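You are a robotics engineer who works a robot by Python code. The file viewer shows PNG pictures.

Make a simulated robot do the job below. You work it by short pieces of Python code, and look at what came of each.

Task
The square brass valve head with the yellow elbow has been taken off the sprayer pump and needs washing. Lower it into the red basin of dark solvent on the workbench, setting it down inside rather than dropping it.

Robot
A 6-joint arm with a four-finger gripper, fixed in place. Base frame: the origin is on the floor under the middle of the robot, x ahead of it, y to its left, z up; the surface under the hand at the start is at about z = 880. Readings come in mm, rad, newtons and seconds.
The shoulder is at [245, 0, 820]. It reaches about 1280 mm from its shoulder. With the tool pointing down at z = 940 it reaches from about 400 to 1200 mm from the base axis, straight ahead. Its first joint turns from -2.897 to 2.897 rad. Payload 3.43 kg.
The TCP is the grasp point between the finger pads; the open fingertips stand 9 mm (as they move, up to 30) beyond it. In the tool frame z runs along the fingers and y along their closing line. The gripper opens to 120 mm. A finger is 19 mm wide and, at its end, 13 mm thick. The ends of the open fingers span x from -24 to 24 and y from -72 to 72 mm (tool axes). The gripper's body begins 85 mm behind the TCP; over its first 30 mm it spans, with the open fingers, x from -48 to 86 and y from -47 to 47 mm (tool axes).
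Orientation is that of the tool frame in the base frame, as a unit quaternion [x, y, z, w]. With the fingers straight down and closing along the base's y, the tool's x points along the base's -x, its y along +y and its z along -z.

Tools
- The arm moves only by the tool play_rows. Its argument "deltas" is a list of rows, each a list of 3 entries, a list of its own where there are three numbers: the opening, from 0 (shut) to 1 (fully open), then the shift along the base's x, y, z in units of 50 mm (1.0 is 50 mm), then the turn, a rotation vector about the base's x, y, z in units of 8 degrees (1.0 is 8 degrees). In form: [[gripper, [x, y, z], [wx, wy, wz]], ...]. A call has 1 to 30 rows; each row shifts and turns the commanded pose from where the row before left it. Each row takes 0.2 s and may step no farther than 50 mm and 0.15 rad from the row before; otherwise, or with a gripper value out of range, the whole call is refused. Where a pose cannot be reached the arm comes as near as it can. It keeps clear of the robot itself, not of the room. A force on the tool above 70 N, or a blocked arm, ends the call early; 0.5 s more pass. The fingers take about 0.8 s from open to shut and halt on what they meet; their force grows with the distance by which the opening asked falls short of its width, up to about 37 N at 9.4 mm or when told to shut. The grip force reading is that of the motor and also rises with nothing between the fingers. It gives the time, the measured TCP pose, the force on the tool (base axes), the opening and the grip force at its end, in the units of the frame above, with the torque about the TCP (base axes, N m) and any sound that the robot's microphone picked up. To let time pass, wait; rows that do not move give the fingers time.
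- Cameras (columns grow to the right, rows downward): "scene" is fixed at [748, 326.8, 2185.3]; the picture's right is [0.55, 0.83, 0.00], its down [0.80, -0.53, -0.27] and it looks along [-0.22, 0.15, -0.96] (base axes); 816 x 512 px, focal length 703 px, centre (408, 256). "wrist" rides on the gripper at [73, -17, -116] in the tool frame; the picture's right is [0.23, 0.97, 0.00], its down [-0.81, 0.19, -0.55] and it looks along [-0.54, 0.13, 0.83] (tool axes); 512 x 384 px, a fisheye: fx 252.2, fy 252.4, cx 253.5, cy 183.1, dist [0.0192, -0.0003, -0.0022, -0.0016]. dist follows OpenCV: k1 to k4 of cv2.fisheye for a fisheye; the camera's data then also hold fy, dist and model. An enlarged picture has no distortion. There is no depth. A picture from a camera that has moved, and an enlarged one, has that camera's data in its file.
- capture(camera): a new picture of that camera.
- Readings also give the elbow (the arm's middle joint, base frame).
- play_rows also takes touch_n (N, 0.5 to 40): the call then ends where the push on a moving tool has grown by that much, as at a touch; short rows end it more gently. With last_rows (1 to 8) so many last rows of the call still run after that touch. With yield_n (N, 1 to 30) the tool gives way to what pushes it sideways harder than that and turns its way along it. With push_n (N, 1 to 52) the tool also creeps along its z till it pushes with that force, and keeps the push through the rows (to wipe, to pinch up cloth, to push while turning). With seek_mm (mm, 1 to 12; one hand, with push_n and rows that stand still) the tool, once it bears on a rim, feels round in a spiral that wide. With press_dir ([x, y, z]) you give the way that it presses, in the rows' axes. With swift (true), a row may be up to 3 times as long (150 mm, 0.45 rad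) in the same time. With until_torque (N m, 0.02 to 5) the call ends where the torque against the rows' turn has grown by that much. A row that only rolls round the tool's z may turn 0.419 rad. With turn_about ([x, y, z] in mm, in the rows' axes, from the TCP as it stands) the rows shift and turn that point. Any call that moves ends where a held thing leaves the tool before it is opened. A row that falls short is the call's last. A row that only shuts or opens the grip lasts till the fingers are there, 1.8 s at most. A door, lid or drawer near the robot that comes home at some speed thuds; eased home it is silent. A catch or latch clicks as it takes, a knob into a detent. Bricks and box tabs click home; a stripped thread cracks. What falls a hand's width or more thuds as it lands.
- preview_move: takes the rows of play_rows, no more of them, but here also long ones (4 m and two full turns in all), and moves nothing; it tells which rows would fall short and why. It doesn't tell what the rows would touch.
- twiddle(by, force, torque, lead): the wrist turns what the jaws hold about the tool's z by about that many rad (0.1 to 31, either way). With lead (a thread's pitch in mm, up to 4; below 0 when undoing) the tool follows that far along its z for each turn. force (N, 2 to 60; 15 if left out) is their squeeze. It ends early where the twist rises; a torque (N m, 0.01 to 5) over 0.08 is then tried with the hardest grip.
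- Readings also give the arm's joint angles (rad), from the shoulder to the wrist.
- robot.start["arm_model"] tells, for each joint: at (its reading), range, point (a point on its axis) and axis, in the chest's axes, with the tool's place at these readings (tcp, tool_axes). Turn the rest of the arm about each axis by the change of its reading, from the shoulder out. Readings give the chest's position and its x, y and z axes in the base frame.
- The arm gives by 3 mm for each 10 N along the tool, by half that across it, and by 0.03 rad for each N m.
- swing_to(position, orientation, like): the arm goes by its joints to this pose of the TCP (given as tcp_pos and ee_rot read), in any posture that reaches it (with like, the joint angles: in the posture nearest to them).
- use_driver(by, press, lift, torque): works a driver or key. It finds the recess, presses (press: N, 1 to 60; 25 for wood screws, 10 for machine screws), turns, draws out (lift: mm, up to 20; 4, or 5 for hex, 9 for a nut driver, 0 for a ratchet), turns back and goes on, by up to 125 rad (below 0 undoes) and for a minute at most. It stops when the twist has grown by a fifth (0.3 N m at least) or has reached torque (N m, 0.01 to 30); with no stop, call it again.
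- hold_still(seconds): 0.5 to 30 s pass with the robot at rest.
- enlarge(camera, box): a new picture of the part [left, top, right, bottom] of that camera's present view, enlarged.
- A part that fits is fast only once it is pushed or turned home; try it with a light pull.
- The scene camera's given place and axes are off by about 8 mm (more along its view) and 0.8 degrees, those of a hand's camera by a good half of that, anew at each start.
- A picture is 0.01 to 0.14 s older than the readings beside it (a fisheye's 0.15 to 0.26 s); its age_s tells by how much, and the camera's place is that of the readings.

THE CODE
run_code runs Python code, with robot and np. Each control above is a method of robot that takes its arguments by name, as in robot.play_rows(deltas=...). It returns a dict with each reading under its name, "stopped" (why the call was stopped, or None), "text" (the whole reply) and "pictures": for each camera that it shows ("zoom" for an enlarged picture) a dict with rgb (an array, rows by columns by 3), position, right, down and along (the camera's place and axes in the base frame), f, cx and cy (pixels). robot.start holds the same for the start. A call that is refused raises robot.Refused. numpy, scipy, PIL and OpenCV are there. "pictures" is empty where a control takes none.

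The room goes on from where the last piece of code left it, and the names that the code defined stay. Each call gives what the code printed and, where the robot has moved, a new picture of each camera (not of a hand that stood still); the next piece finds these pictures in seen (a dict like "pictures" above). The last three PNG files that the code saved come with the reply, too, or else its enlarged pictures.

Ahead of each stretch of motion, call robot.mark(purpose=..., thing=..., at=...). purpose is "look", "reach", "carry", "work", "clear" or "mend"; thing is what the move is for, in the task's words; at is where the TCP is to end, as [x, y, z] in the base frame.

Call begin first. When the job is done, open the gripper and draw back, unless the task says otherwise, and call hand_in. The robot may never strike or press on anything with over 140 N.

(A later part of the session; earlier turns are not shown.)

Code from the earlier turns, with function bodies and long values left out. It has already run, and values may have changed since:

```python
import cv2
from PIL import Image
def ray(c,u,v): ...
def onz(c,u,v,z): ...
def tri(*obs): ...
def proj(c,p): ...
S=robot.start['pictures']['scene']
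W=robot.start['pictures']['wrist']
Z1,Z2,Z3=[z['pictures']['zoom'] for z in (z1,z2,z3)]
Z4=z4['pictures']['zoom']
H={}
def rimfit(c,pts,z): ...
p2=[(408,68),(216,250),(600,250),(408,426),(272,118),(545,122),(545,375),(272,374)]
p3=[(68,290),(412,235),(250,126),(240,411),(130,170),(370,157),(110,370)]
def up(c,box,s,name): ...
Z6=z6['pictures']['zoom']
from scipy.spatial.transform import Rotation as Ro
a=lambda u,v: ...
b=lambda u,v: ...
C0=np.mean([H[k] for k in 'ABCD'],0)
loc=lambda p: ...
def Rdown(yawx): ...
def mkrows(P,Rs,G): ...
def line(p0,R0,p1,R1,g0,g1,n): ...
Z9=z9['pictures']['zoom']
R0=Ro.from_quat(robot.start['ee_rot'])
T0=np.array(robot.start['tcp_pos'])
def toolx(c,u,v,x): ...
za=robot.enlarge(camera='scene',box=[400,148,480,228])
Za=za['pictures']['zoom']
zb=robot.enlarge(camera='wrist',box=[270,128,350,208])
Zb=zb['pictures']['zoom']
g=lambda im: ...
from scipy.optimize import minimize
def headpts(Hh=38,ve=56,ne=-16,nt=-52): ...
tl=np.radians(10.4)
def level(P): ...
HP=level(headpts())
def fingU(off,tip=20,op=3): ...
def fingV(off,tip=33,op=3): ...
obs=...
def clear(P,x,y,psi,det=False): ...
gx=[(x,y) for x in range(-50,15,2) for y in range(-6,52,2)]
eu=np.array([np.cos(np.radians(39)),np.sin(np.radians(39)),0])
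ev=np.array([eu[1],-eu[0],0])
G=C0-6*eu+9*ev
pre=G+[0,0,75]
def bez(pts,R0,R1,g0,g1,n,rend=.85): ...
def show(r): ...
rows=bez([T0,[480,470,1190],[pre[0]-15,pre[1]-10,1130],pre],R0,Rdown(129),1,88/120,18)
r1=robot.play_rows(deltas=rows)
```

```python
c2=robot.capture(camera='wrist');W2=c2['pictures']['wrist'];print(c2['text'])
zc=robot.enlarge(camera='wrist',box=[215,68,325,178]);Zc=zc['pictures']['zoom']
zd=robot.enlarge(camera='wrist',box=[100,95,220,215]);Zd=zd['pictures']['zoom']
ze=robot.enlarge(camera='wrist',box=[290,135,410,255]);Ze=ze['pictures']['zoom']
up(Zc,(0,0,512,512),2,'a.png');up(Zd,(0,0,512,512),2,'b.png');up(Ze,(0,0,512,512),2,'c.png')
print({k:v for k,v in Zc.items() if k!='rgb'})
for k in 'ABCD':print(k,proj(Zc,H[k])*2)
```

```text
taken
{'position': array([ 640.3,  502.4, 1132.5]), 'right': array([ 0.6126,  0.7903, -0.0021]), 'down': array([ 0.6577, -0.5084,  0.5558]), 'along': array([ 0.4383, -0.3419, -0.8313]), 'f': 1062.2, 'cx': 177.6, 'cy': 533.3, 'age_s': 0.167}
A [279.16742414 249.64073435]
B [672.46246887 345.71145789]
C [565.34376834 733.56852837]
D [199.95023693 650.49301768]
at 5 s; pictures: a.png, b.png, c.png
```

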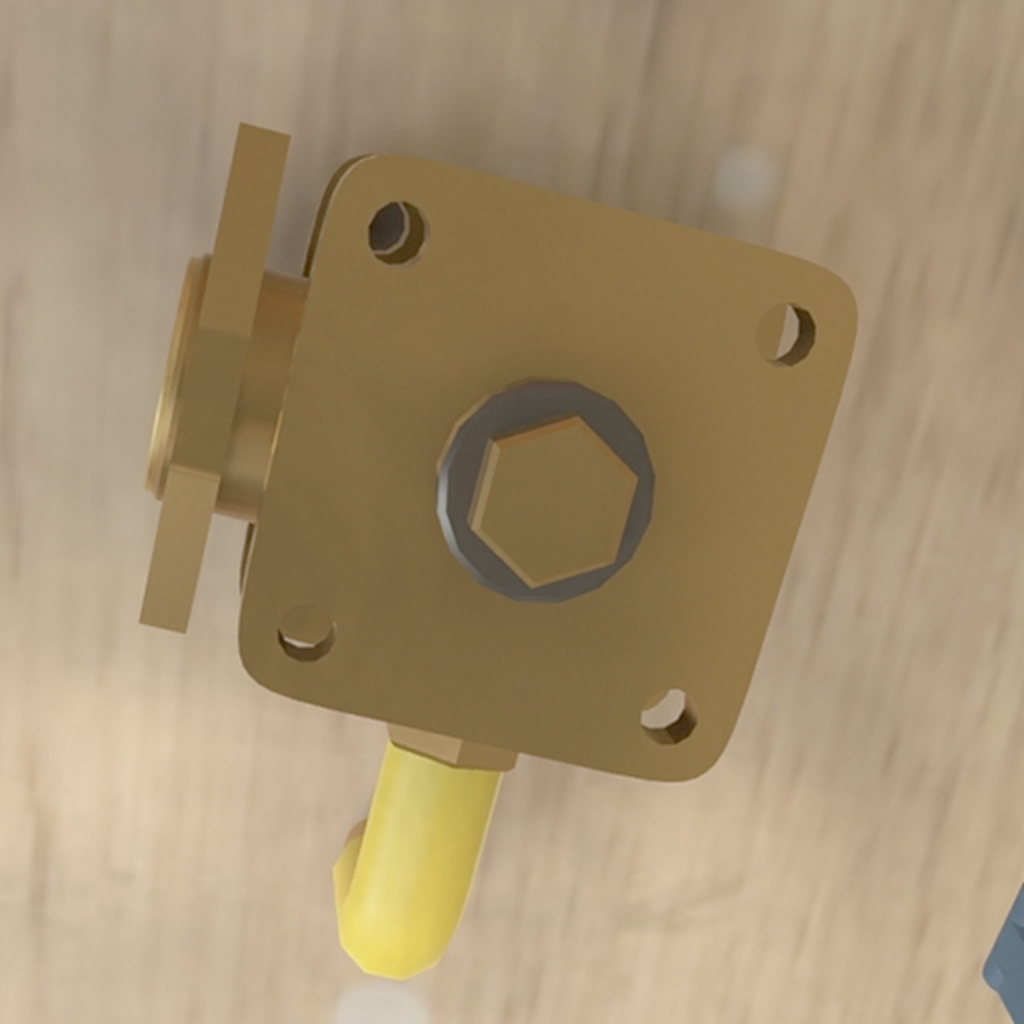

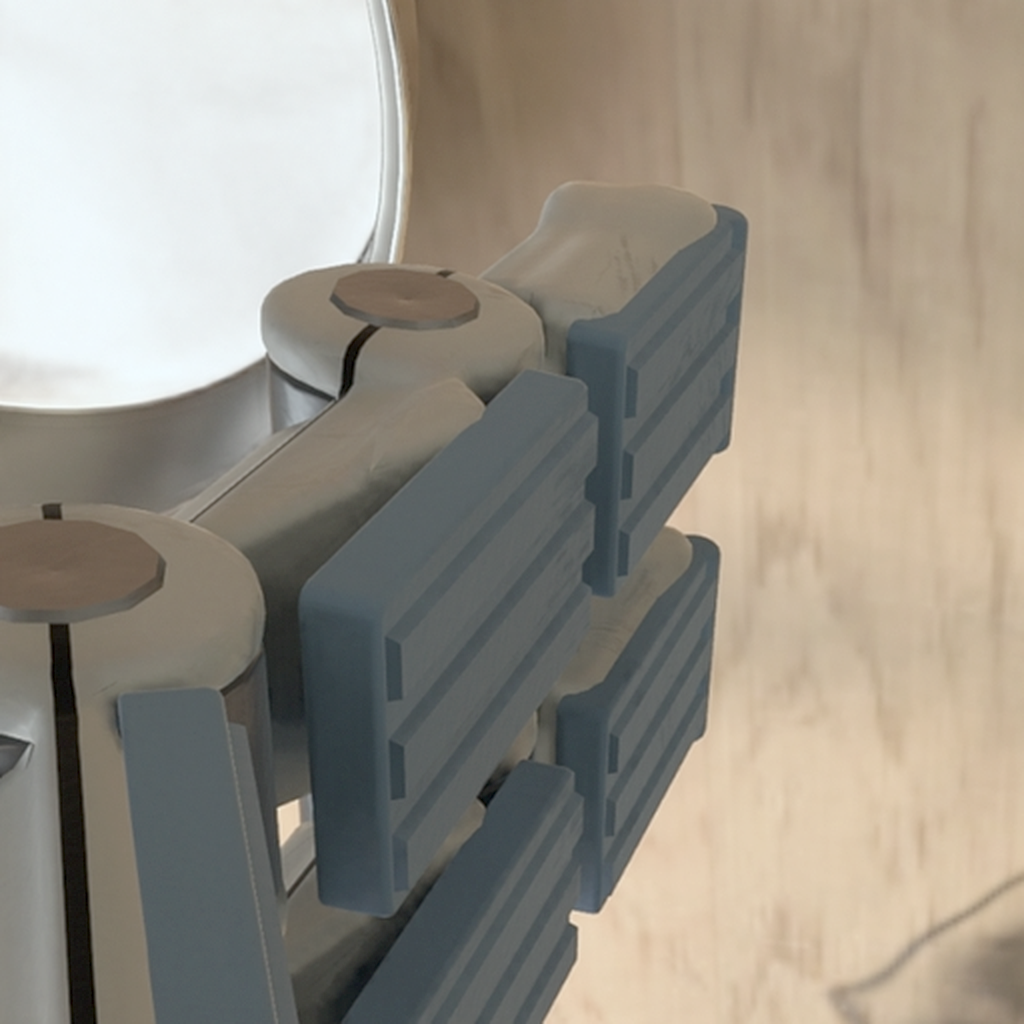

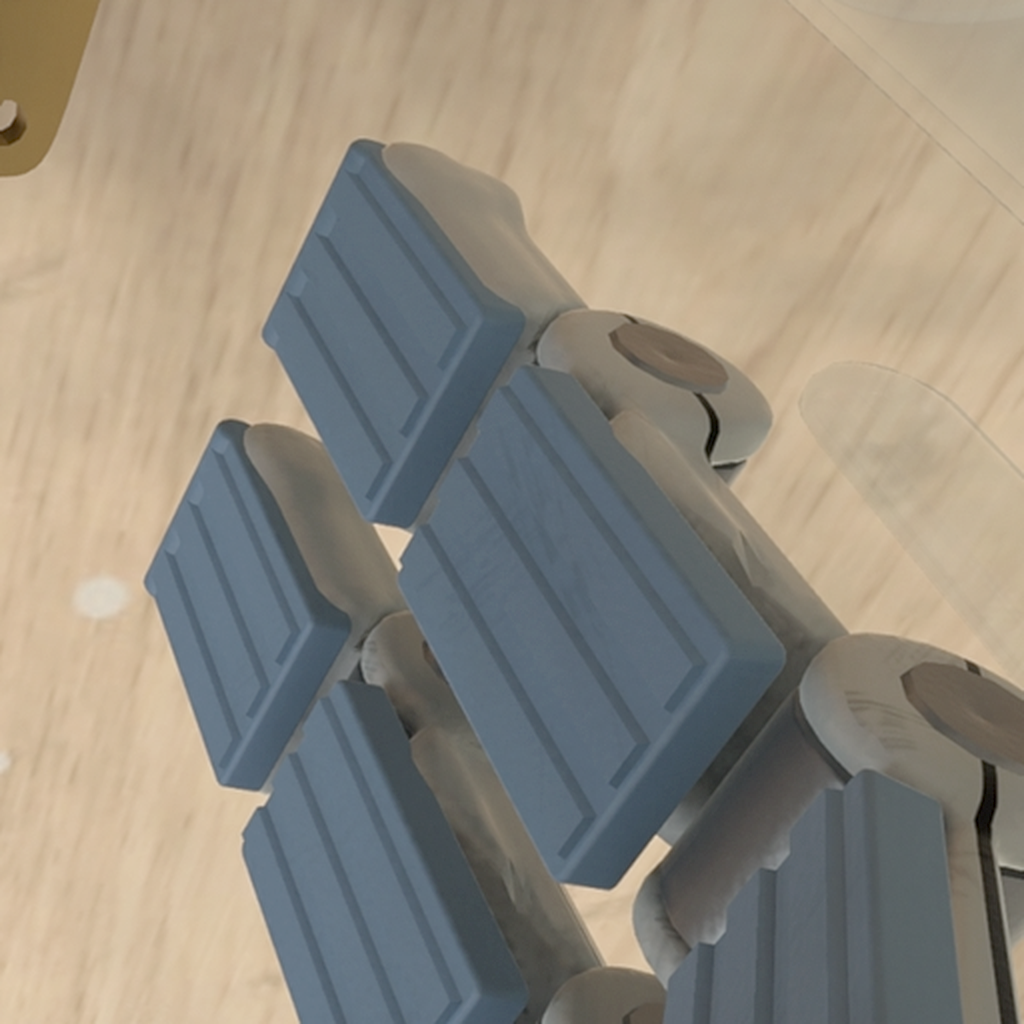

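```python
from scipy.optimize import least_squares
def blob(c,u,v,r,dark=False):
    for _ in range(3):
        x0,y0=max(int(round(u))-r,0),max(int(round(v))-r,0);p=c['rgb'][y0:int(round(v))+r+1,x0:int(round(u))+r+1].astype(float)
        s=-p.mean(2) if dark else p[...,2]/(p[...,0]+1);bg=np.median(np.r_[s[0],s[-1],s[:,0],s[:,-1]]);w=np.clip((s-bg)/(s.max()-bg)-.35,0,.4)
        yy,xx=np.mgrid[:s.shape[0],:s.shape[1]];u,v=x0+(w*xx).sum()/w.sum(),y0+(w*yy).sum()/w.sum()
    return (c,u,v)
pose={}
def reg(r,*cs):
    for c in cs:pose[id(c)]=(np.array(r['tcp_pos']),Ro.from_quat(r['ee_rot']))
reg(robot.start,W,Z3,Z4,Z6,Z9,Zb);reg(r1,W2,Zc,Zd,Ze)
h=lambda c,u,v:(c,(u-.5)/2,(v-.5)/2)
PT={'A':[a(377,125),b(752,454),h(Zc,400,233)],'B':[a(766,250),b(987,716),h(Zc,785,335)],'C':[a(660,630),b(606,902),h(Zc,669,716)],'D':[a(265,503),b(361,648),h(Zc,307,633)],
'hex':[a(530,345),b(674,777),h(Zc,558,502)],
'flD':[a(127,342),b(385,432),h(Zc,170,464)],'flA':[a(172,204),b(522,365),h(Zc,199,324)],'ftA':[a(211,61),b(717,170),h(Zc,240,123)],'ftD':[a(58,562),b(207,425),h(Zc,140,623)],
'nut':[(Z2,336,259),(Z3,203,191)],'piston':[(Z2,373,334),(Z3,161,273)],'red':[(Z2,419,295),(Z3,216,256)],'rod':[(Z2,457,290),(Z3,238,275)],'rods':[(Z2,552,317),(Z3,250,393)],'bolt':[(Z2,189,144),(Z3,216,26)],
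't1':[blob(Z1,136,81,24),blob(Z4,202,14,14),blob(W2,187,68,7)],'t2':[blob(Z1,708,64,32),blob(Z9,233,57,15),blob(W2,358,56,9)],
't3':[blob(S,445,434.5,6),blob(Z4,108,266,20),blob(W2,256,178,6)],'t4':[blob(S,477,463,5),blob(Z4,147,392,18),blob(W2,305,209,6)],'t5':[blob(S,468,484.5,4),blob(Z4,48,413,13),blob(W2,289,233,4)],
't6':[blob(S,358,201.5,8,1),blob(W,247,114.5,8,1)],'t7':[blob(S,344.5,258.5,8,1),blob(W,195,146,8,1)],'t8':[blob(S,299,447.5,8,1),blob(W2,77,202,7,1)]}
FG=[(h(Ze,*p),x,44.2,1) for p,x in zip([(352,140),(261,336),(221,421),(144,583)],(24,5,-5,-24))]+[(h(Zd,*p),x,-44.2,1) for p,x in zip([(748,212),(731,450),(721,540),(706,735)],(24,5,-5,-24))]+[((Z3,*p),x,59.9,0) for p,x in zip([(452,222),(390,323),(364,368),(315,454)],(24,5,-5,-24))]
def corr(c,X):
    d=dict(c)
    if id(c) in pose:
        R=pose[id(c)][1];dR=Ro.from_rotvec(R.apply(X[3:6]));d['position']=c['position']+R.apply(X[:3])
    else: dR=Ro.from_rotvec(X[9:12]);d['position']=c['position']+X[6:9]
    for k in('right','down','along'):d[k]=dR.apply(c[k])
    return d
def res1(o,p,X,sig):
    O,d=ray(corr(o[0],X),o[1],o[2]);q=p-O;return (q-d*(q@d))/(sig+0.0006*np.linalg.norm(q))
def BA():
    names=list(PT)
    def f(X):
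        r=[X[:3]/3,X[3:6]/.006,X[6:9]/7,X[9:12]/.01,[(X[13]-9)/1.,(X[14]-23)/4]]
        for i,n in enumerate(names):
            p=X[15+3*i:18+3*i]
            r+=[res1(o,p,X,.2) for o in PT[n]]
            if n[0]=='t':r.append([(p[2]-X[12])/.3])
        for o,x,y,k in FG:
            T,R=pose[id(o[0])];r.append(res1(o,T+R.apply([x,y,X[13+k]]),X,.6))
        return np.concatenate(r)
    X0=np.r_[np.zeros(12),888,9,23,np.concatenate([tri(*PT[n])[0] for n in names])]
    s=least_squares(f,X0,loss='soft_l1',x_scale='jac');X=s.x;sd=np.sqrt(np.diag(np.linalg.inv(s.jac.T@s.jac)))
    np.set_printoptions(suppress=True,precision=3);print(X[:15],'\n',sd[:15],s.cost)
    Q={n:X[15+3*i:18+3*i] for i,n in enumerate(names)}
    for i,n in enumerate(names):print(n,Q[n].round(1),sd[15+3*i:18+3*i].round(1),[round(float(np.linalg.norm(res1(o,Q[n],X,.2))),1) for o in PT[n]])
    print(np.linalg.norm(s.fun[-3*len(FG):].reshape(-1,3),axis=1).round(1))
    return X,Q
X,Q=BA()
def frame(H):
    C=np.mean([H[k] for k in 'ABCD'],0);U=H['B']-H['A']+H['C']-H['D'];V=H['C']-H['B']+H['D']-H['A'];print('pitch',np.linalg.norm(U)/2,np.linalg.norm(V)/2);U/=np.linalg.norm(U);V-=U*(U@V);V/=np.linalg.norm(V);return C,U,V,np.cross(V,U)
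C0,U,V,N=frame(Q);print(C0,U,V,N,np.degrees(np.arctan2(U[1],U[0])))
for n in('hex','flD','flA','ftA','ftD'):print(n,loc(Q[n]))
```

```text
[ -2.881  -0.627  10.838  -0.002  -0.001  -0.009   4.391   1.593   0.77
   0.005  -0.004   0.004 879.177   8.642  23.552] 
 [0.438 0.458 1.275 0.003 0.001 0.002 6.375 5.85  3.212 0.005 0.005 0.002
 1.672 1.048 1.275] 63.90596046373302
A [680.  475.5 915.7] [0.6 0.4 1.8] [0.2, 0.1, 0.1]
B [709.4 499.1 915.9] [0.8 0.4 1.9] [0.2, 0.2, 0.2]
C [732.6 470.2 923.1] [0.9 0.4 2. ] [0.3, 0.1, 0.1]
D [703.4 446.5 923. ] [0.7 0.5 1.9] [0.1, 0.1, 0.1]
hex [705.3 474.5 929.5] [0.7 0.4 1.9] [0.3, 0.3, 0.2]
flD [683.6 444.9 916.4] [0.6 0.5 1.8] [0.3, 0.5, 0.2]
flA [675.3 455.2 914.2] [0.6 0.5 1.8] [0.3, 0.2, 0.2]
ftA [665.5 467.3 899.1] [0.6 0.5 1.8] [0.4, 0.4, 0.3]
ftD [696.3 429.2 908.4] [0.6 0.5 1.9] [0.6, 0.4, 0.1]
nut [344.1 641.8 897.8] [1.  1.2 2.4] [0.4, 0.2]
piston [388.7 631.3 914.6] [1.1 1.  2.2] [0.1, 0.0]
red [379.9 663.  898.4] [1.1 1.2 2.3] [0.3, 0.1]
rod [387.8 678.8 900. ] [1.1 1.2 2.3] [0.0, 0.0]
rods [433.9 694.2 944.7] [1.2 1.1 2. ] [0.4, 0.2]
bolt [259.7 616.3 899.6] [0.9 1.3 2.9] [0.8, 0.3]
t1 [627.5 430.2 879.2] [0.5 0.5 1.7] [0.3, 0.4, 0.3]
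t2 [714.3 570.7 879.2] [0.8 0.6 1.7] [0.6, 0.1, 0.2]
t3 [766.2 408.  879.2] [0.7 0.5 1.7] [0.3, 0.9, 0.4]
t4 [847.6 441.9 879.1] [1.6 3.8 1.7] [15.9, 21.5, 6.0]
t5 [863.3 389.9 879.2] [1.  0.6 1.7] [0.5, 1.3, 0.6]
t6 [303.3 514.  879.2] [0.7 1.  1.7] [0.5, 0.2]
t7 [387.7 429.5 879.2] [0.7 0.9 1.7] [0.6, 0.3]
t8 [641.9 177.3 879.1] [0.5 1.3 1.7] [0.8, 0.5]
[1.2 0.7 0.6 0.7 0.8 1.1 1.2 0.4 0.9 0.1 1.1 0.9]
pitch 37.69625388254192 37.80520835984746
[706.336 472.81  919.428] [0.778 0.628 0.004] [ 0.616 -0.764  0.192] [-0.124  0.147  0.981] 38.93507829421144
hex [ 0.3 -0.  10.3]
flD [-35.3   6.7  -4.2]
flA [-35.2  -6.7  -3.9]
ftA [-35.3 -24.9 -15.7]
ftD [-35.2  25.  -16. ]
at 5 s; pictures: none, as the robot has not moved
```

```python
del PT['t4']
X,Q=BA();C0,U,V,N=frame(Q);print(C0,U,V,N)
def overlay(c,Pw,s=2,box=None,col=(0,255,255)):
    im=Image.fromarray(c['rgb']);im=np.array(im.resize((im.width*s,im.height*s),Image.LANCZOS));im=(((im/255.)**.7)*255).astype(np.uint8);cc=corr(c,X)
    for p in Pw:
        q=(proj(cc,p)+.5)*s-.5;cv2.circle(im,(int(round(q[0])),int(round(q[1]))),2,col,-1)
    return im if box is None else im[box[1]*s:box[3]*s,box[0]*s:box[2]*s]
Pw=C0+headpts(Hh=37,ve=56,ne=-16,nt=-51)@np.array([U,V,N]);print(Pw[:,2].min())
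Image.fromarray(overlay(Zc,Pw)).save('a.png');Image.fromarray(overlay(Z4,Pw,4,(110,110,400,370))).save('b.png');Image.fromarray(overlay(Z1,Pw,3,(250,90,550,470))).save('c.png')
```

```text
[ -2.951  -0.768  10.836  -0.003   0.001  -0.008   5.956   1.404   0.57
   0.005  -0.003   0.002 878.28    8.629  23.656] 
 [0.439 0.459 1.279 0.003 0.001 0.002 6.756 5.791 3.256 0.005 0.005 0.002
 1.664 1.054 1.281] 11.634113160225116
A [680.2 475.5 914.6] [0.6 0.4 1.8] [0.2, 0.2, 0.2]
B [709.8 499.2 914.7] [0.8 0.4 1.9] [0.3, 0.1, 0.1]
C [733.1 470.2 921.9] [0.8 0.4 1.9] [0.2, 0.1, 0.1]
D [703.6 446.4 921.9] [0.7 0.5 1.8] [0.2, 0.1, 0.1]
hex [705.6 474.5 928.4] [0.7 0.4 1.9] [0.5, 0.4, 0.3]
flD [683.7 444.8 915.3] [0.6 0.5 1.8] [0.3, 0.5, 0.2]
flA [675.5 455.2 913.1] [0.6 0.5 1.8] [0.3, 0.2, 0.2]
ftA [665.6 467.4 898. ] [0.6 0.5 1.8] [0.3, 0.3, 0.3]
ftD [696.6 429.1 907.3] [0.6 0.5 1.8] [0.5, 0.5, 0.1]
nut [344.2 642.5 896.9] [1.  1.2 2.4] [0.4, 0.2]
piston [388.9 631.9 913.7] [1.1 1.  2.2] [0.0, 0.0]
red [380.1 663.7 897.5] [1.1 1.1 2.3] [0.3, 0.1]
rod [388.  679.5 899.1] [1.1 1.2 2.3] [0.0, 0.0]
rods [434.4 694.8 943.9] [1.2 1.1 2. ] [0.3, 0.2]
bolt [259.7 617.1 898.6] [0.9 1.3 2.9] [0.7, 0.3]
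t1 [627.5 430.2 878.3] [0.5 0.5 1.7] [0.4, 0.3, 0.3]
t2 [714.7 571.  878.3] [0.8 0.6 1.7] [0.2, 0.5, 0.2]
t3 [766.5 407.9 878.3] [0.7 0.5 1.7] [0.1, 0.4, 0.1]
t5 [863.8 389.7 878.3] [1.  0.6 1.7] [0.2, 0.6, 0.3]
t6 [303.2 514.4 878.3] [0.7 1.  1.7] [0.6, 0.3]
t7 [387.5 429.8 878.3] [0.7 0.9 1.7] [0.8, 0.3]
t8 [641.6 177.1 878.2] [0.5 1.3 1.7] [0.8, 0.5]
[1.2 0.8 0.5 0.6 0.7 1.  1.3 0.5 1.  0.2 1.1 0.8]
pitch 37.887969483991824 37.97306639374154
[706.686 472.798 918.291] [0.779 0.627 0.003] [ 0.615 -0.765  0.19 ] [-0.121  0.147  0.982]
877.1592564803074
at 5 s; pictures: a.png, b.png, c.png
```

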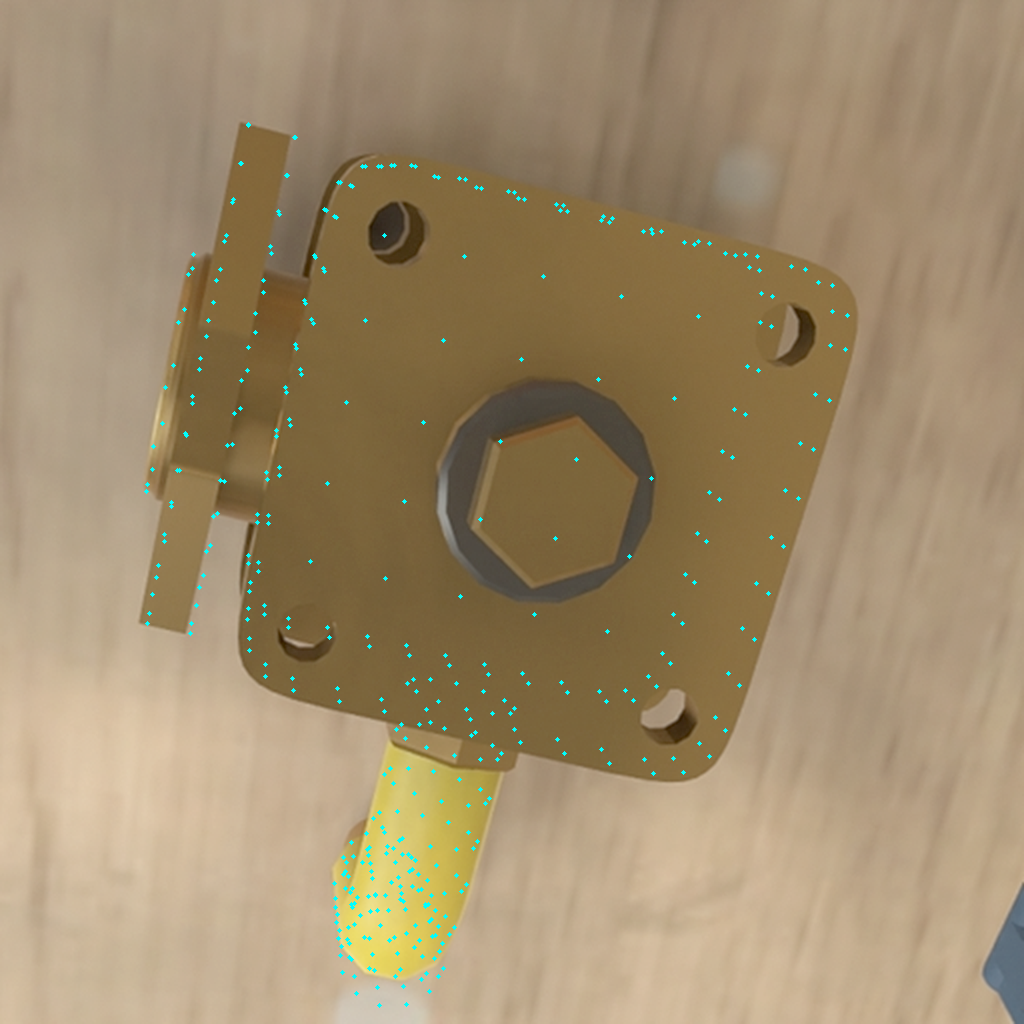

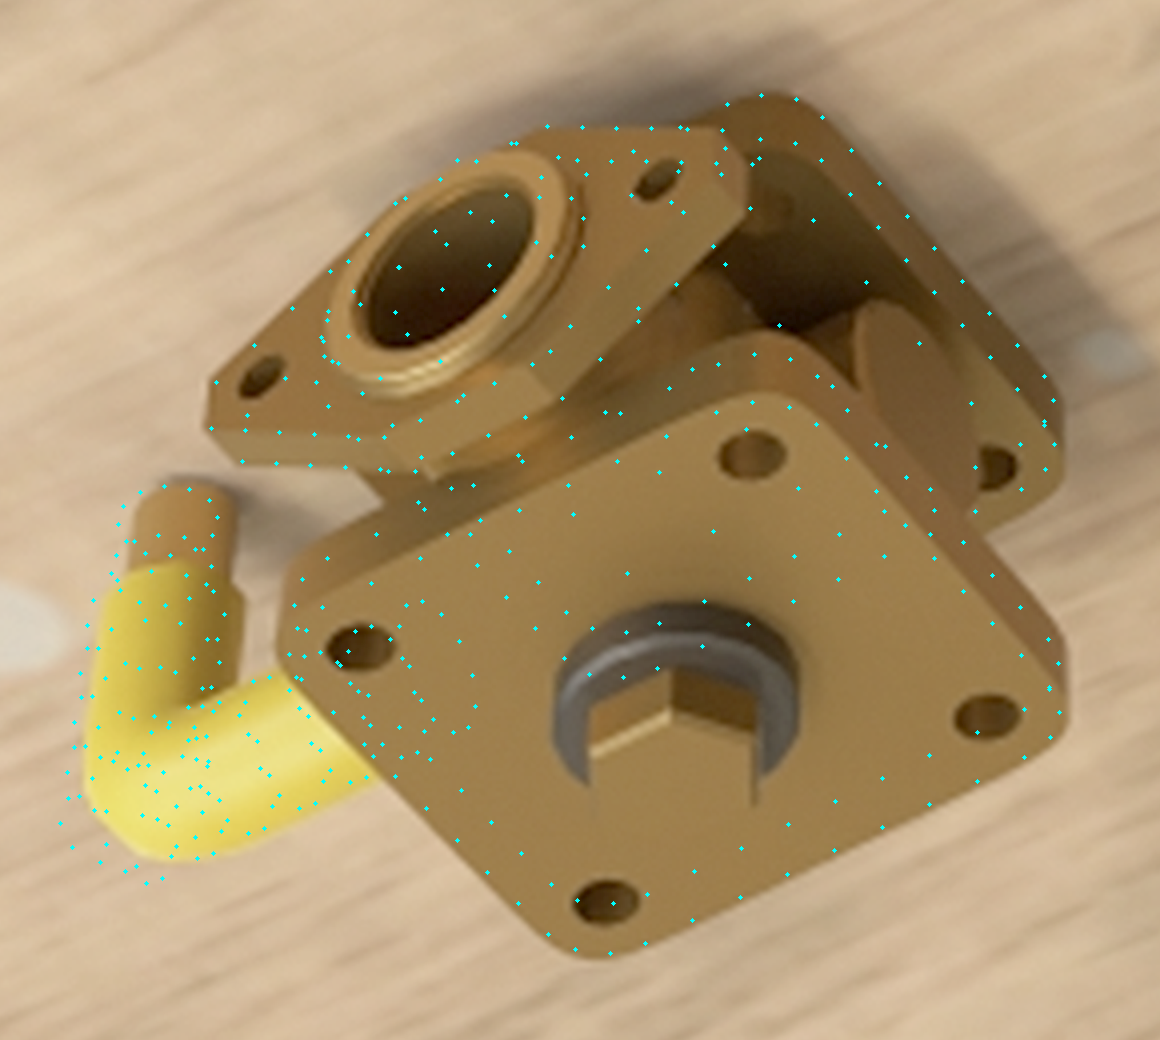

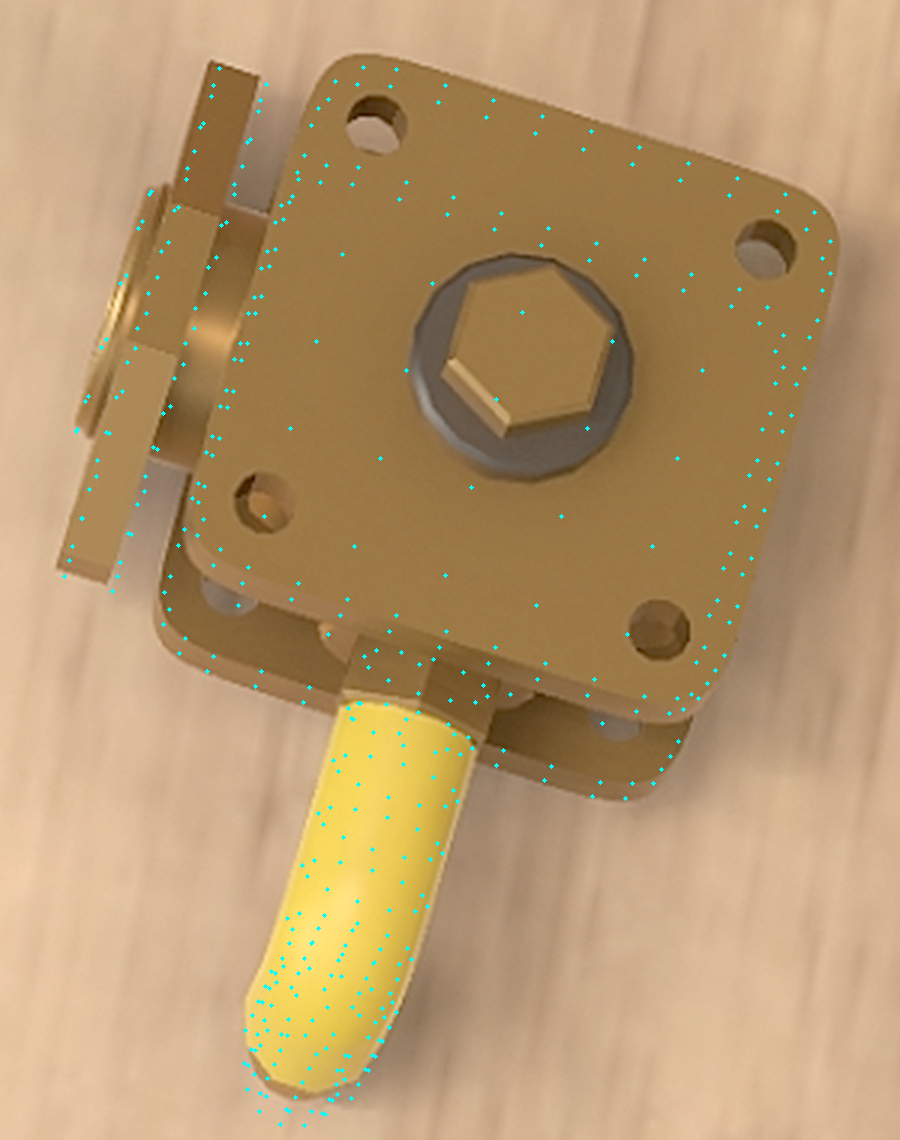

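```python
la=[(130+u/1.5,v/1.5) for u,v in [(380,62),(74,390),(741,390),(150,175),(650,178),(400,695)]]
lb=[((u-840)/1.5,v/1.5) for u,v in [(1530,300),(1160,627),(903,385),(1440,507),(980,560)]]
def circ(sets,x0):
    f=lambda q:np.concatenate([[np.linalg.norm(onz(corr(c,X),u,v,q[2])[:2]-q[:2])-q[3] for u,v in pts] for c,pts in sets])
    s=least_squares(f,x0);print(s.x.round(1),s.fun.round(1));return s.x
LQ=circ([(Za,la),(Zb,lb)],[370,660,895,70]);RM=circ([(Z2,p2),(Z3,p3)],[370,660,945,85])
t=np.linspace(0,2*np.pi,60)
ring=lambda q,n=1:np.c_[q[0]+q[3]*np.cos(t),q[1]+q[3]*np.sin(t),q[2]+0*t][::n]
Pb=np.vstack([ring(LQ),ring(RM),ring([*Q['nut'],12.5],4),ring([*Q['piston'],18.5],3),ring([*Q['rod'],11],4),ring([*Q['red'][:2],890,9.5],4)])
Image.fromarray(overlay(Z2,Pb,2,(180,30,640,470))).save('a.png');Image.fromarray(overlay(Z3,Pb,2,(30,80,450,440))).save('b.png')
```

```text
[370.9 661.9 892.7  68.4] [ 0.8 -0.1 -0.  -0.1 -1.8  0.9  1.3  0.8 -1.2 -0.7 -0. ]
[369.7 662.5 940.8  85.8] [-0.7 -0.1 -0.5 -0.1 -0.2 -0.2 -0.   0.8  0.8  0.7 -1.1  1.3  0.6  0.7
 -2. ]
at 5 s; pictures: a.png, b.png
```

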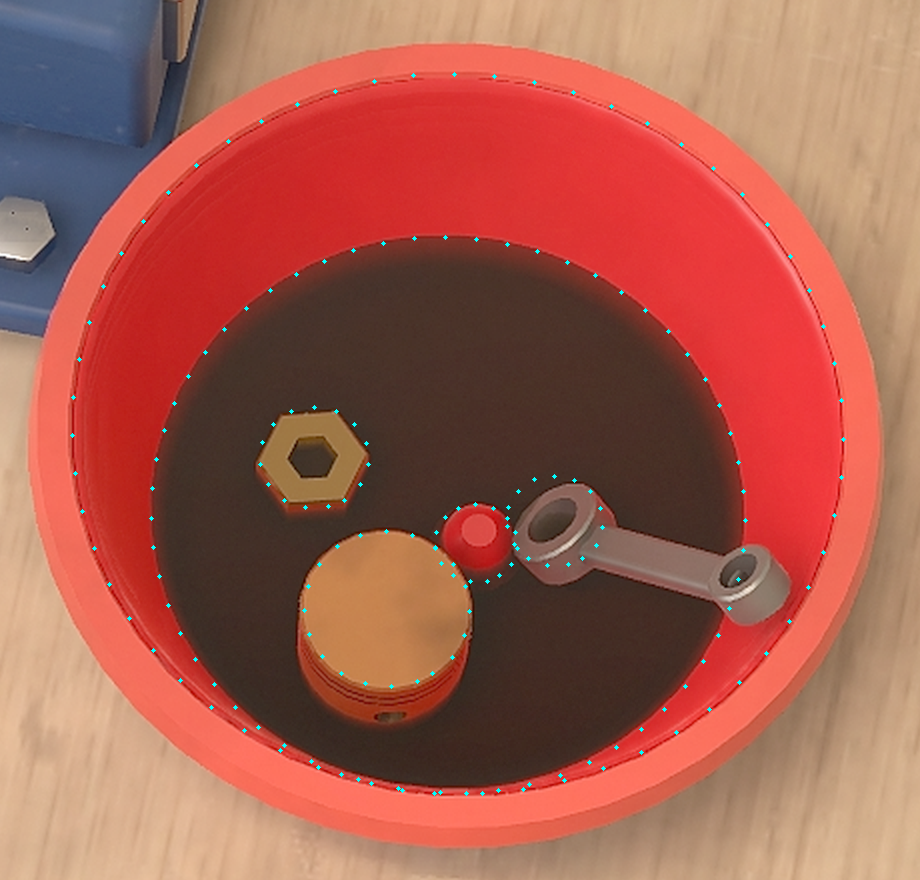

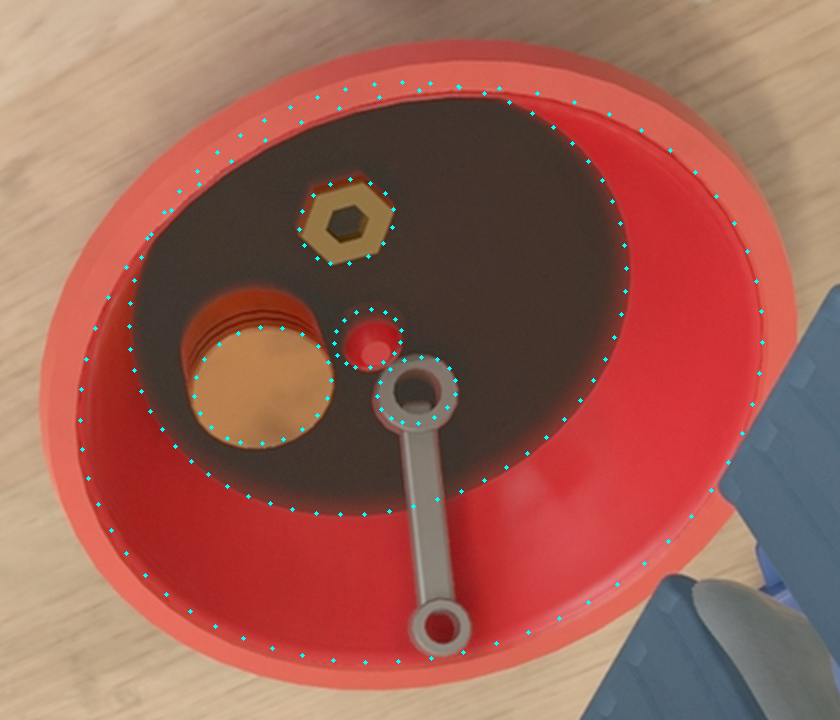

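```python
def headpts(Hh=37,ve=54.7,ne=-16.5,nt=-51.8):
    P=[]
    for n in (0,-6,-Hh+6,-Hh):
        for su in(-1,1):
            for sv in(-1,1):
                for t in np.linspace(0,np.pi/2,5):P.append([su*(19+7*np.cos(t)),sv*(19+7*np.sin(t)),n])
            for k in np.linspace(-19,19,11):P+=[[su*26,k,n],[k,su*26,n]]
    for u in np.linspace(-18,18,5):
        for v in np.linspace(-18,18,5):P.append([u,v,-Hh])
    for u in(-35.4,-30.5):
        for v in np.linspace(-25,25,21):
            h=np.interp(abs(v),[0,7,25],[14.5,14.5,2.7]);P+=[[u,v,-18.5+h],[u,v,-18.5-h]]
    for t in np.linspace(0,2*np.pi,12,endpoint=False):
        c,s=np.cos(t),np.sin(t);P.append([-38,12*c,-18.5+12*s])
        for v in np.linspace(26,ve-8,6):P.append([6*c,v,ne+6*s])
        for k in (.5,1.0):P.append([6*c,ve-8+(8+6*s)*np.sin(k),ne-8+(8+6*s)*np.cos(k)])
        for n in np.linspace(ne-8,nt+12,4):P.append([6*c,ve+6*s,n])
        for n in (nt,nt+6):P.append([4.4*c,ve+4.4*s,n])
    return np.array(P)
tl=np.radians(11);HL=headpts();HP=level(HL)
BC=np.array([370.5,662.2]);ZF=881.5
def cyl(P,top,ax,r,L):
    d=P-top;s=d@ax;rad=np.linalg.norm(d-s[:,None]*ax,axis=1)-r;e=np.maximum(s,-L-s)
    return np.minimum(np.maximum(rad,e),0)+np.hypot(np.maximum(rad,0),np.maximum(e,0))
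ez=np.array([0,0,1.])
def dist(P):
    rd=Q['rods']-Q['rod'];L=np.linalg.norm(rd);rd=rd/L;rn=ez-rd*rd[2];rn/=np.linalg.norm(rn)
    w=(LQ[3]+.35*(P[:,2]-LQ[2])-np.linalg.norm(P[:,:2]-BC,axis=1))*.944
    return dict(wall=np.maximum(w,P[:,2]-944).min(),nut=cyl(P,Q['nut'],ez,12,20).min(),piston=cyl(P,Q['piston'],ez,18.5,40).min(),red=min(cyl(P,Q['red'],ez,6,20).min(),cyl(P,Q['red']-7*ez,ez,9.5,20).min()),
      rod=min(cyl(P,Q['rod'],rn,11,14).min(),cyl(P,Q['rods']-7*rn,rd,6,L).min(),cyl(P,Q['rods'],rn,7.5,14).min()))
def place(P,q):
    ps=np.radians(q[2]);ev=np.array([np.cos(ps),np.sin(ps),0]);eu=np.array([-ev[1],ev[0],0]);return np.array([q[0],q[1],ZF])+P@np.array([eu,ev,ez])
def fingU(off,tip=20,op=3):
    return np.array([[u0+s*(t+op*(t>0)),off+v,tip+h] for u0,s in((-38,-1),(26,1)) for h,t in((0,0),(0,6),(2,12.5),(20,13),(33,17),(66,21)) for v in np.linspace(-24,24,7)])
rr=lambda D:{k:round(float(v),1) for k,v in D.items()}
for off,tip,op in [(6,22,3),(8,22,3),(8,25,3),(10,22,3),(10,25,3),(12,24,3)]:
    F=fingU(off,tip,op);P=np.vstack([HP,F])
    q=minimize(lambda q:-min(dist(place(P,q)).values()),[346,691,-36],method='Nelder-Mead',options=dict(initial_simplex=np.array([346,691,-36])+np.vstack([np.zeros(3),2*np.eye(3)]))).x
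    print(off,tip,op,q.round(1),rr(dist(place(HP,q))),rr(dist(place(F,q))))
# the finger's outline at its +x face
T1,R1=pose[id(Zd)]
def toolx(c,u,v,x):
    T,R=pose[id(c)];o,d=ray(corr(c,X),u,v);o=R.inv().apply(o-T);d=R.inv().apply(d);return (o+d*(x-o[0])/d[0]).round(1)
for p in [(745,210),(570,182),(540,225),(480,275),(262,315),(405,298),(622,335),(585,385),(380,605),(55,565)]:print(p,toolx(*h(Zd,*p),24))
for p in [(355,140),(510,188),(528,230),(772,420),(668,356),(485,310),(735,650)]:print(p,toolx(*h(Ze,*p),24))
```

```text
6 22 3 [346.4 690.2 -35.7] {'wall': 2.6, 'nut': -0.7, 'piston': -0.7, 'red': 1.3, 'rod': -0.7} {'wall': -0.7, 'nut': 6.6, 'piston': 23.1, 'red': 24.8, 'rod': 4.3}
8 22 3 [346. 691. -36.] {'wall': 1.8, 'nut': -0.6, 'piston': -0.3, 'red': 2.0, 'rod': -0.0} {'wall': -0.1, 'nut': 6.6, 'piston': 22.0, 'red': 24.6, 'rod': 3.6}
8 25 3 [346. 691. -36.] {'wall': 1.8, 'nut': -0.6, 'piston': -0.3, 'red': 2.0, 'rod': -0.0} {'wall': 0.9, 'nut': 9.6, 'piston': 22.0, 'red': 26.0, 'rod': 5.3}
10 22 3 [346. 691. -36.] {'wall': 1.8, 'nut': -0.6, 'piston': -0.3, 'red': 2.0, 'rod': -0.0} {'wall': 1.3, 'nut': 6.6, 'piston': 20.1, 'red': 24.0, 'rod': 2.4}
10 25 3 [345.9 692.7 -36.9] {'wall': 0.4, 'nut': 0.4, 'piston': 0.4, 'red': 2.9, 'rod': 0.4} {'wall': 0.9, 'nut': 9.6, 'piston': 21.4, 'red': 26.3, 'rod': 4.9}
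12 24 3 [345.9 692.7 -36.9] {'wall': 0.4, 'nut': 0.4, 'piston': 0.4, 'red': 2.9, 'rod': 0.4} {'wall': 1.9, 'nut': 8.6, 'piston': 19.6, 'red': 25.3, 'rod': 3.2}
(745, 210) [ 24.  -44.5  22.8]
(570, 182) [ 24.  -56.2  20.2]
(540, 225) [ 24.  -55.2  10.9]
(480, 275) [ 24.  -55.3   0.6]
(262, 315) [ 24.  -62.7 -11.3]
(405, 298) [ 24.  -57.6  -5.1]
(622, 335) [ 24.  -45.6  -3.5]
(585, 385) [ 24.  -45.3 -11.2]
(380, 605) [ 24.  -46.1 -37.2]
(55, 565) [ 24.  -58.5 -39. ]
(355, 140) [24.  43.2 21.5]
(510, 188) [24.  55.5 19. ]
(528, 230) [24.  53.8 11.2]
(772, 420) [ 24.   61.8 -11.3]
(668, 356) [24.  57.3 -5.2]
(485, 310) [24.  44.3 -4.4]
(735, 650) [ 24.   45.1 -37.9]
at 5 s; pictures: none, as the robot has not moved
```

```python
G=C0-6*eu+8*ev;G[2]=929.5;print(G)
cmdP=pre.copy();cmdR=Rdown(129)
rows=bez([cmdP,[G[0],G[1],985],G],cmdR,Rdown(128.85),88/120,80/120,7)
robot.mark(purpose='reach',thing='square brass valve head',at=G.round(0).tolist())
r2=robot.play_rows(deltas=rows);show(r2);cmdP=G.copy();cmdR=Rdown(128.85)
W3=robot.capture(camera='wrist')['pictures']['wrist'];Zf=robot.enlarge(camera='wrist',box=[160,60,360,260])['pictures']['zoom'];reg(r2,W3,Zf)
Image.fromarray(overlay(Zf,[Q[k] for k in ('A','B','C','D','hex','flD','flA','ftA','ftD')])).save('a.png')
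```

```text
[707.058 462.804 929.5  ]
{'stopped': None, 'time_s': 6.5, 'tcp_pos': [706.1, 462.9, 929.8], 'ee_rot': [0.431, 0.902, -0.002, 0.0], 'contact_force': [0.3, -0.4, 0.4], 'torque': [0.02, -0.01, 0.01], 'grip_width': 80.8, 'grasp_force': 0.0}
at 7 s; pictures: scene, wrist, a.png
```

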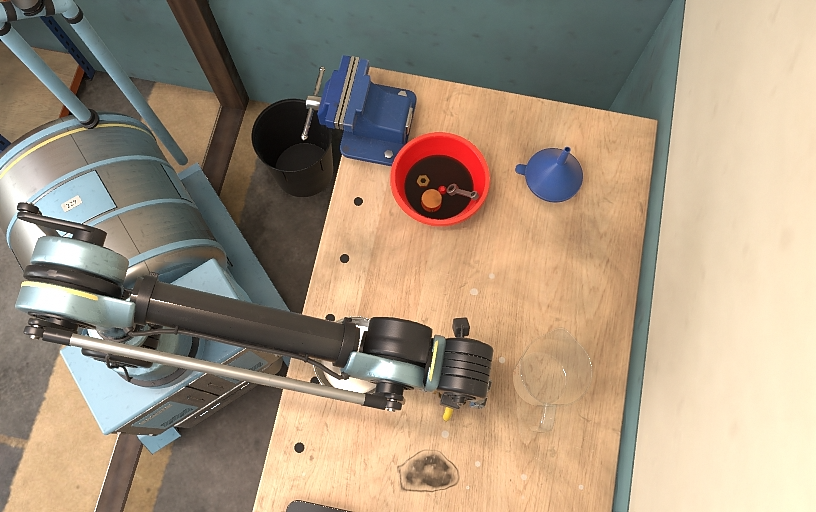

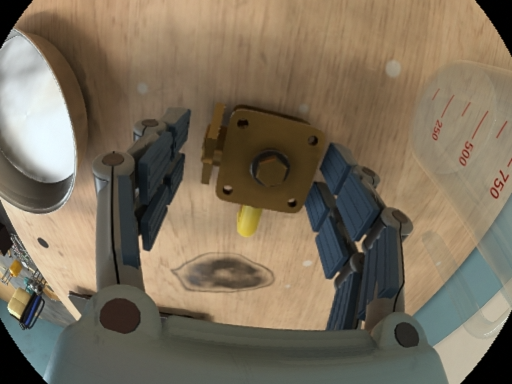

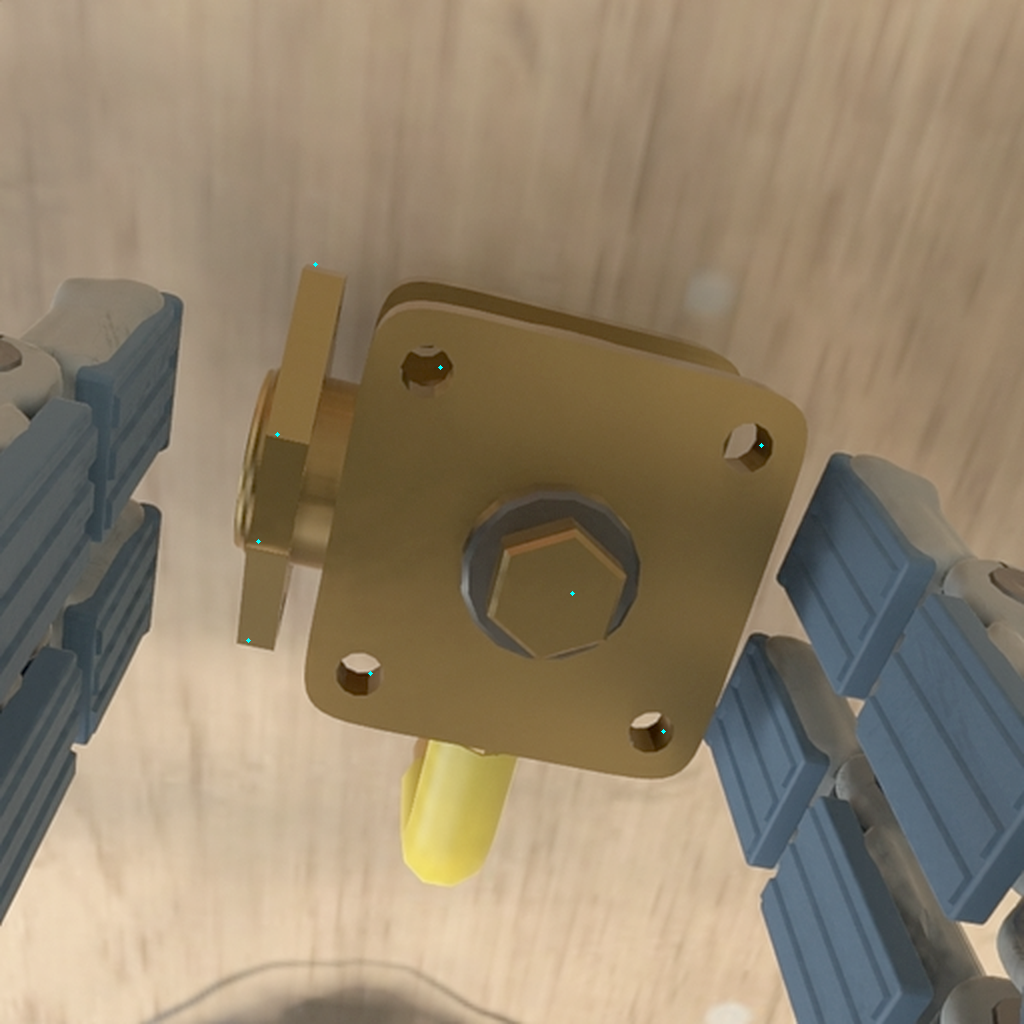

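```python
Z0=[0,0,0]
r3=robot.play_rows(deltas=[[70/120,Z0,Z0],[50/120,Z0,Z0],[50/120,Z0,Z0]]);print(r3['text'])
Zg=robot.enlarge(camera='wrist',box=[160,60,360,260])['pictures']['zoom'];reg(r3,Zg)
Image.fromarray(overlay(Zg,[Q[k] for k in ('A','B','C','D','hex','flD','flA','ftA','ftD')])).save('a.png')
```

```text
time_s: 7.7
tcp_pos: [705.8, 463.0, 929.6]
ee_rot: [0.431, 0.902, -0.002, 0.0]
contact_force: [-0.5, 1.1, 0.2]
mean force: [0.03, 0.14, 0.46]
torque: [-0.01, -0.03, 0.03]
grip_width: 62.6
grasp_force: 36.5
joint angles: [-0.806, 0.239, 0.0, 1.852, -0.01, 1.566, 1.696]
elbow: [324.9, 85.7, 1302.8]
joints allow a turn about the tool's z of: [1.222, -4.538]
chest position: [256.2, 0.7, 816.8]
chest axes: [[0.9999, 0.0002, -0.0133], [-0.0002, 1.0, -0.0001], [0.0133, 0.0001, 0.9999]]
at 8 s; pictures: scene, wrist, a.png
```

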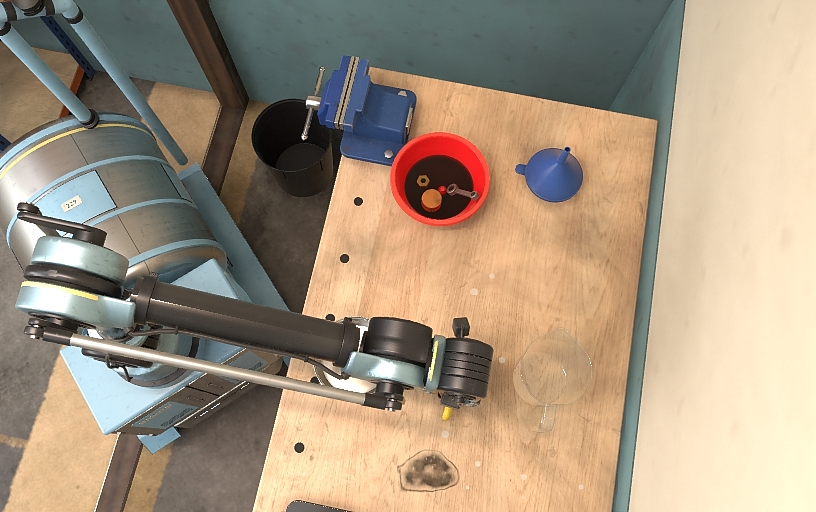

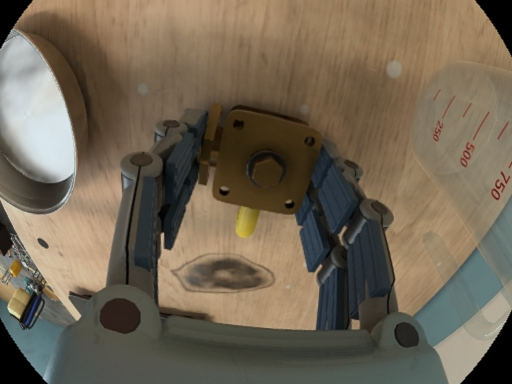

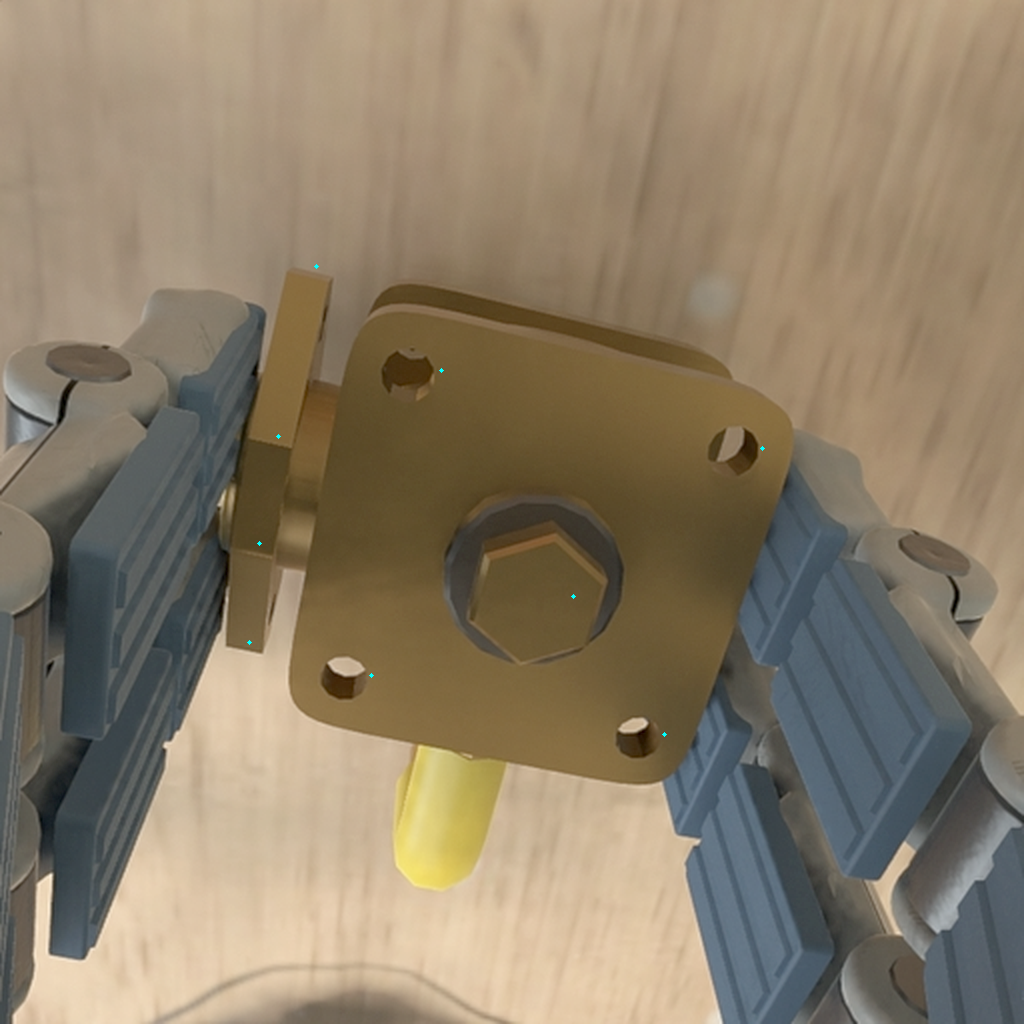

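```python
hov=np.array([385,655.6,1035.]);Rh=Rdown(143.5)
rows=bez([cmdP,cmdP+[0,0,130],[600,528,1065],[480,597,1050],hov],cmdR,Rh,50/120,50/120,20)
print(robot.preview_move(deltas=rows)['text']);print((cmdP+50*np.cumsum([r[1] for r in rows],0)).round(0).tolist())
robot.mark(purpose='carry',thing='square brass valve head',at=[349,682,933])
r4=robot.play_rows(deltas=rows);print(r4['text']);cmdP=hov.copy();cmdR=Rh
c4=robot.capture(camera='wrist');W4=c4['pictures']['wrist'];Zh=robot.enlarge(camera='wrist',box=[160,60,360,260])['pictures']['zoom'];Zi=robot.enlarge(camera='wrist',box=[160,0,360,200])['pictures']['zoom'];reg(r4,W4,Zh,Zi)
Image.fromarray(overlay(Zh,[Q[k] for k in ('nut','red','rod','piston')])).save('a.png')
Image.fromarray(overlay(Zi,Pb)).save('b.png')
```

```text
every row is in reach
[[707.0, 463.0, 933.0], [707.0, 463.0, 942.0], [705.0, 464.0, 956.0], [701.0, 467.0, 975.0], [692.0, 472.0, 996.0], [677.0, 481.0, 1015.0], [656.0, 494.0, 1031.0], [631.0, 509.0, 1041.0], [603.0, 525.0, 1048.0], [575.0, 542.0, 1051.0], [546.0, 559.0, 1052.0], [518.0, 575.0, 1051.0], [491.0, 591.0, 1049.0], [466.0, 606.0, 1046.0], [444.0, 620.0, 1044.0], [424.0, 632.0, 1041.0], [408.0, 642.0, 1039.0], [395.0, 649.0, 1037.0], [388.0, 654.0, 1035.0], [385.0, 656.0, 1035.0]]
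time_s: 12.0
tcp_pos: [382.4, 654.2, 1036.2]
ee_rot: [0.313, 0.95, -0.002, 0.002]
contact_force: [-0.6, 0.7, -1.8]
torque: [-0.01, 0.01, 0.0]
grip_width: 62.6
grasp_force: 36.8
joint angles: [-1.388, 0.255, 0.0, 1.611, -0.016, 1.573, 2.025]
elbow: [270.1, 122.6, 1305.1]
joints allow a turn about the tool's z of: [0.873, -4.887]
chest position: [256.1, 0.7, 816.9]
chest axes: [[0.9999, 0.0001, -0.0132], [-0.0001, 1.0, -0.0001], [0.0132, 0.0001, 0.9999]]
at 12 s; pictures: scene, wrist, a.png, b.png
```

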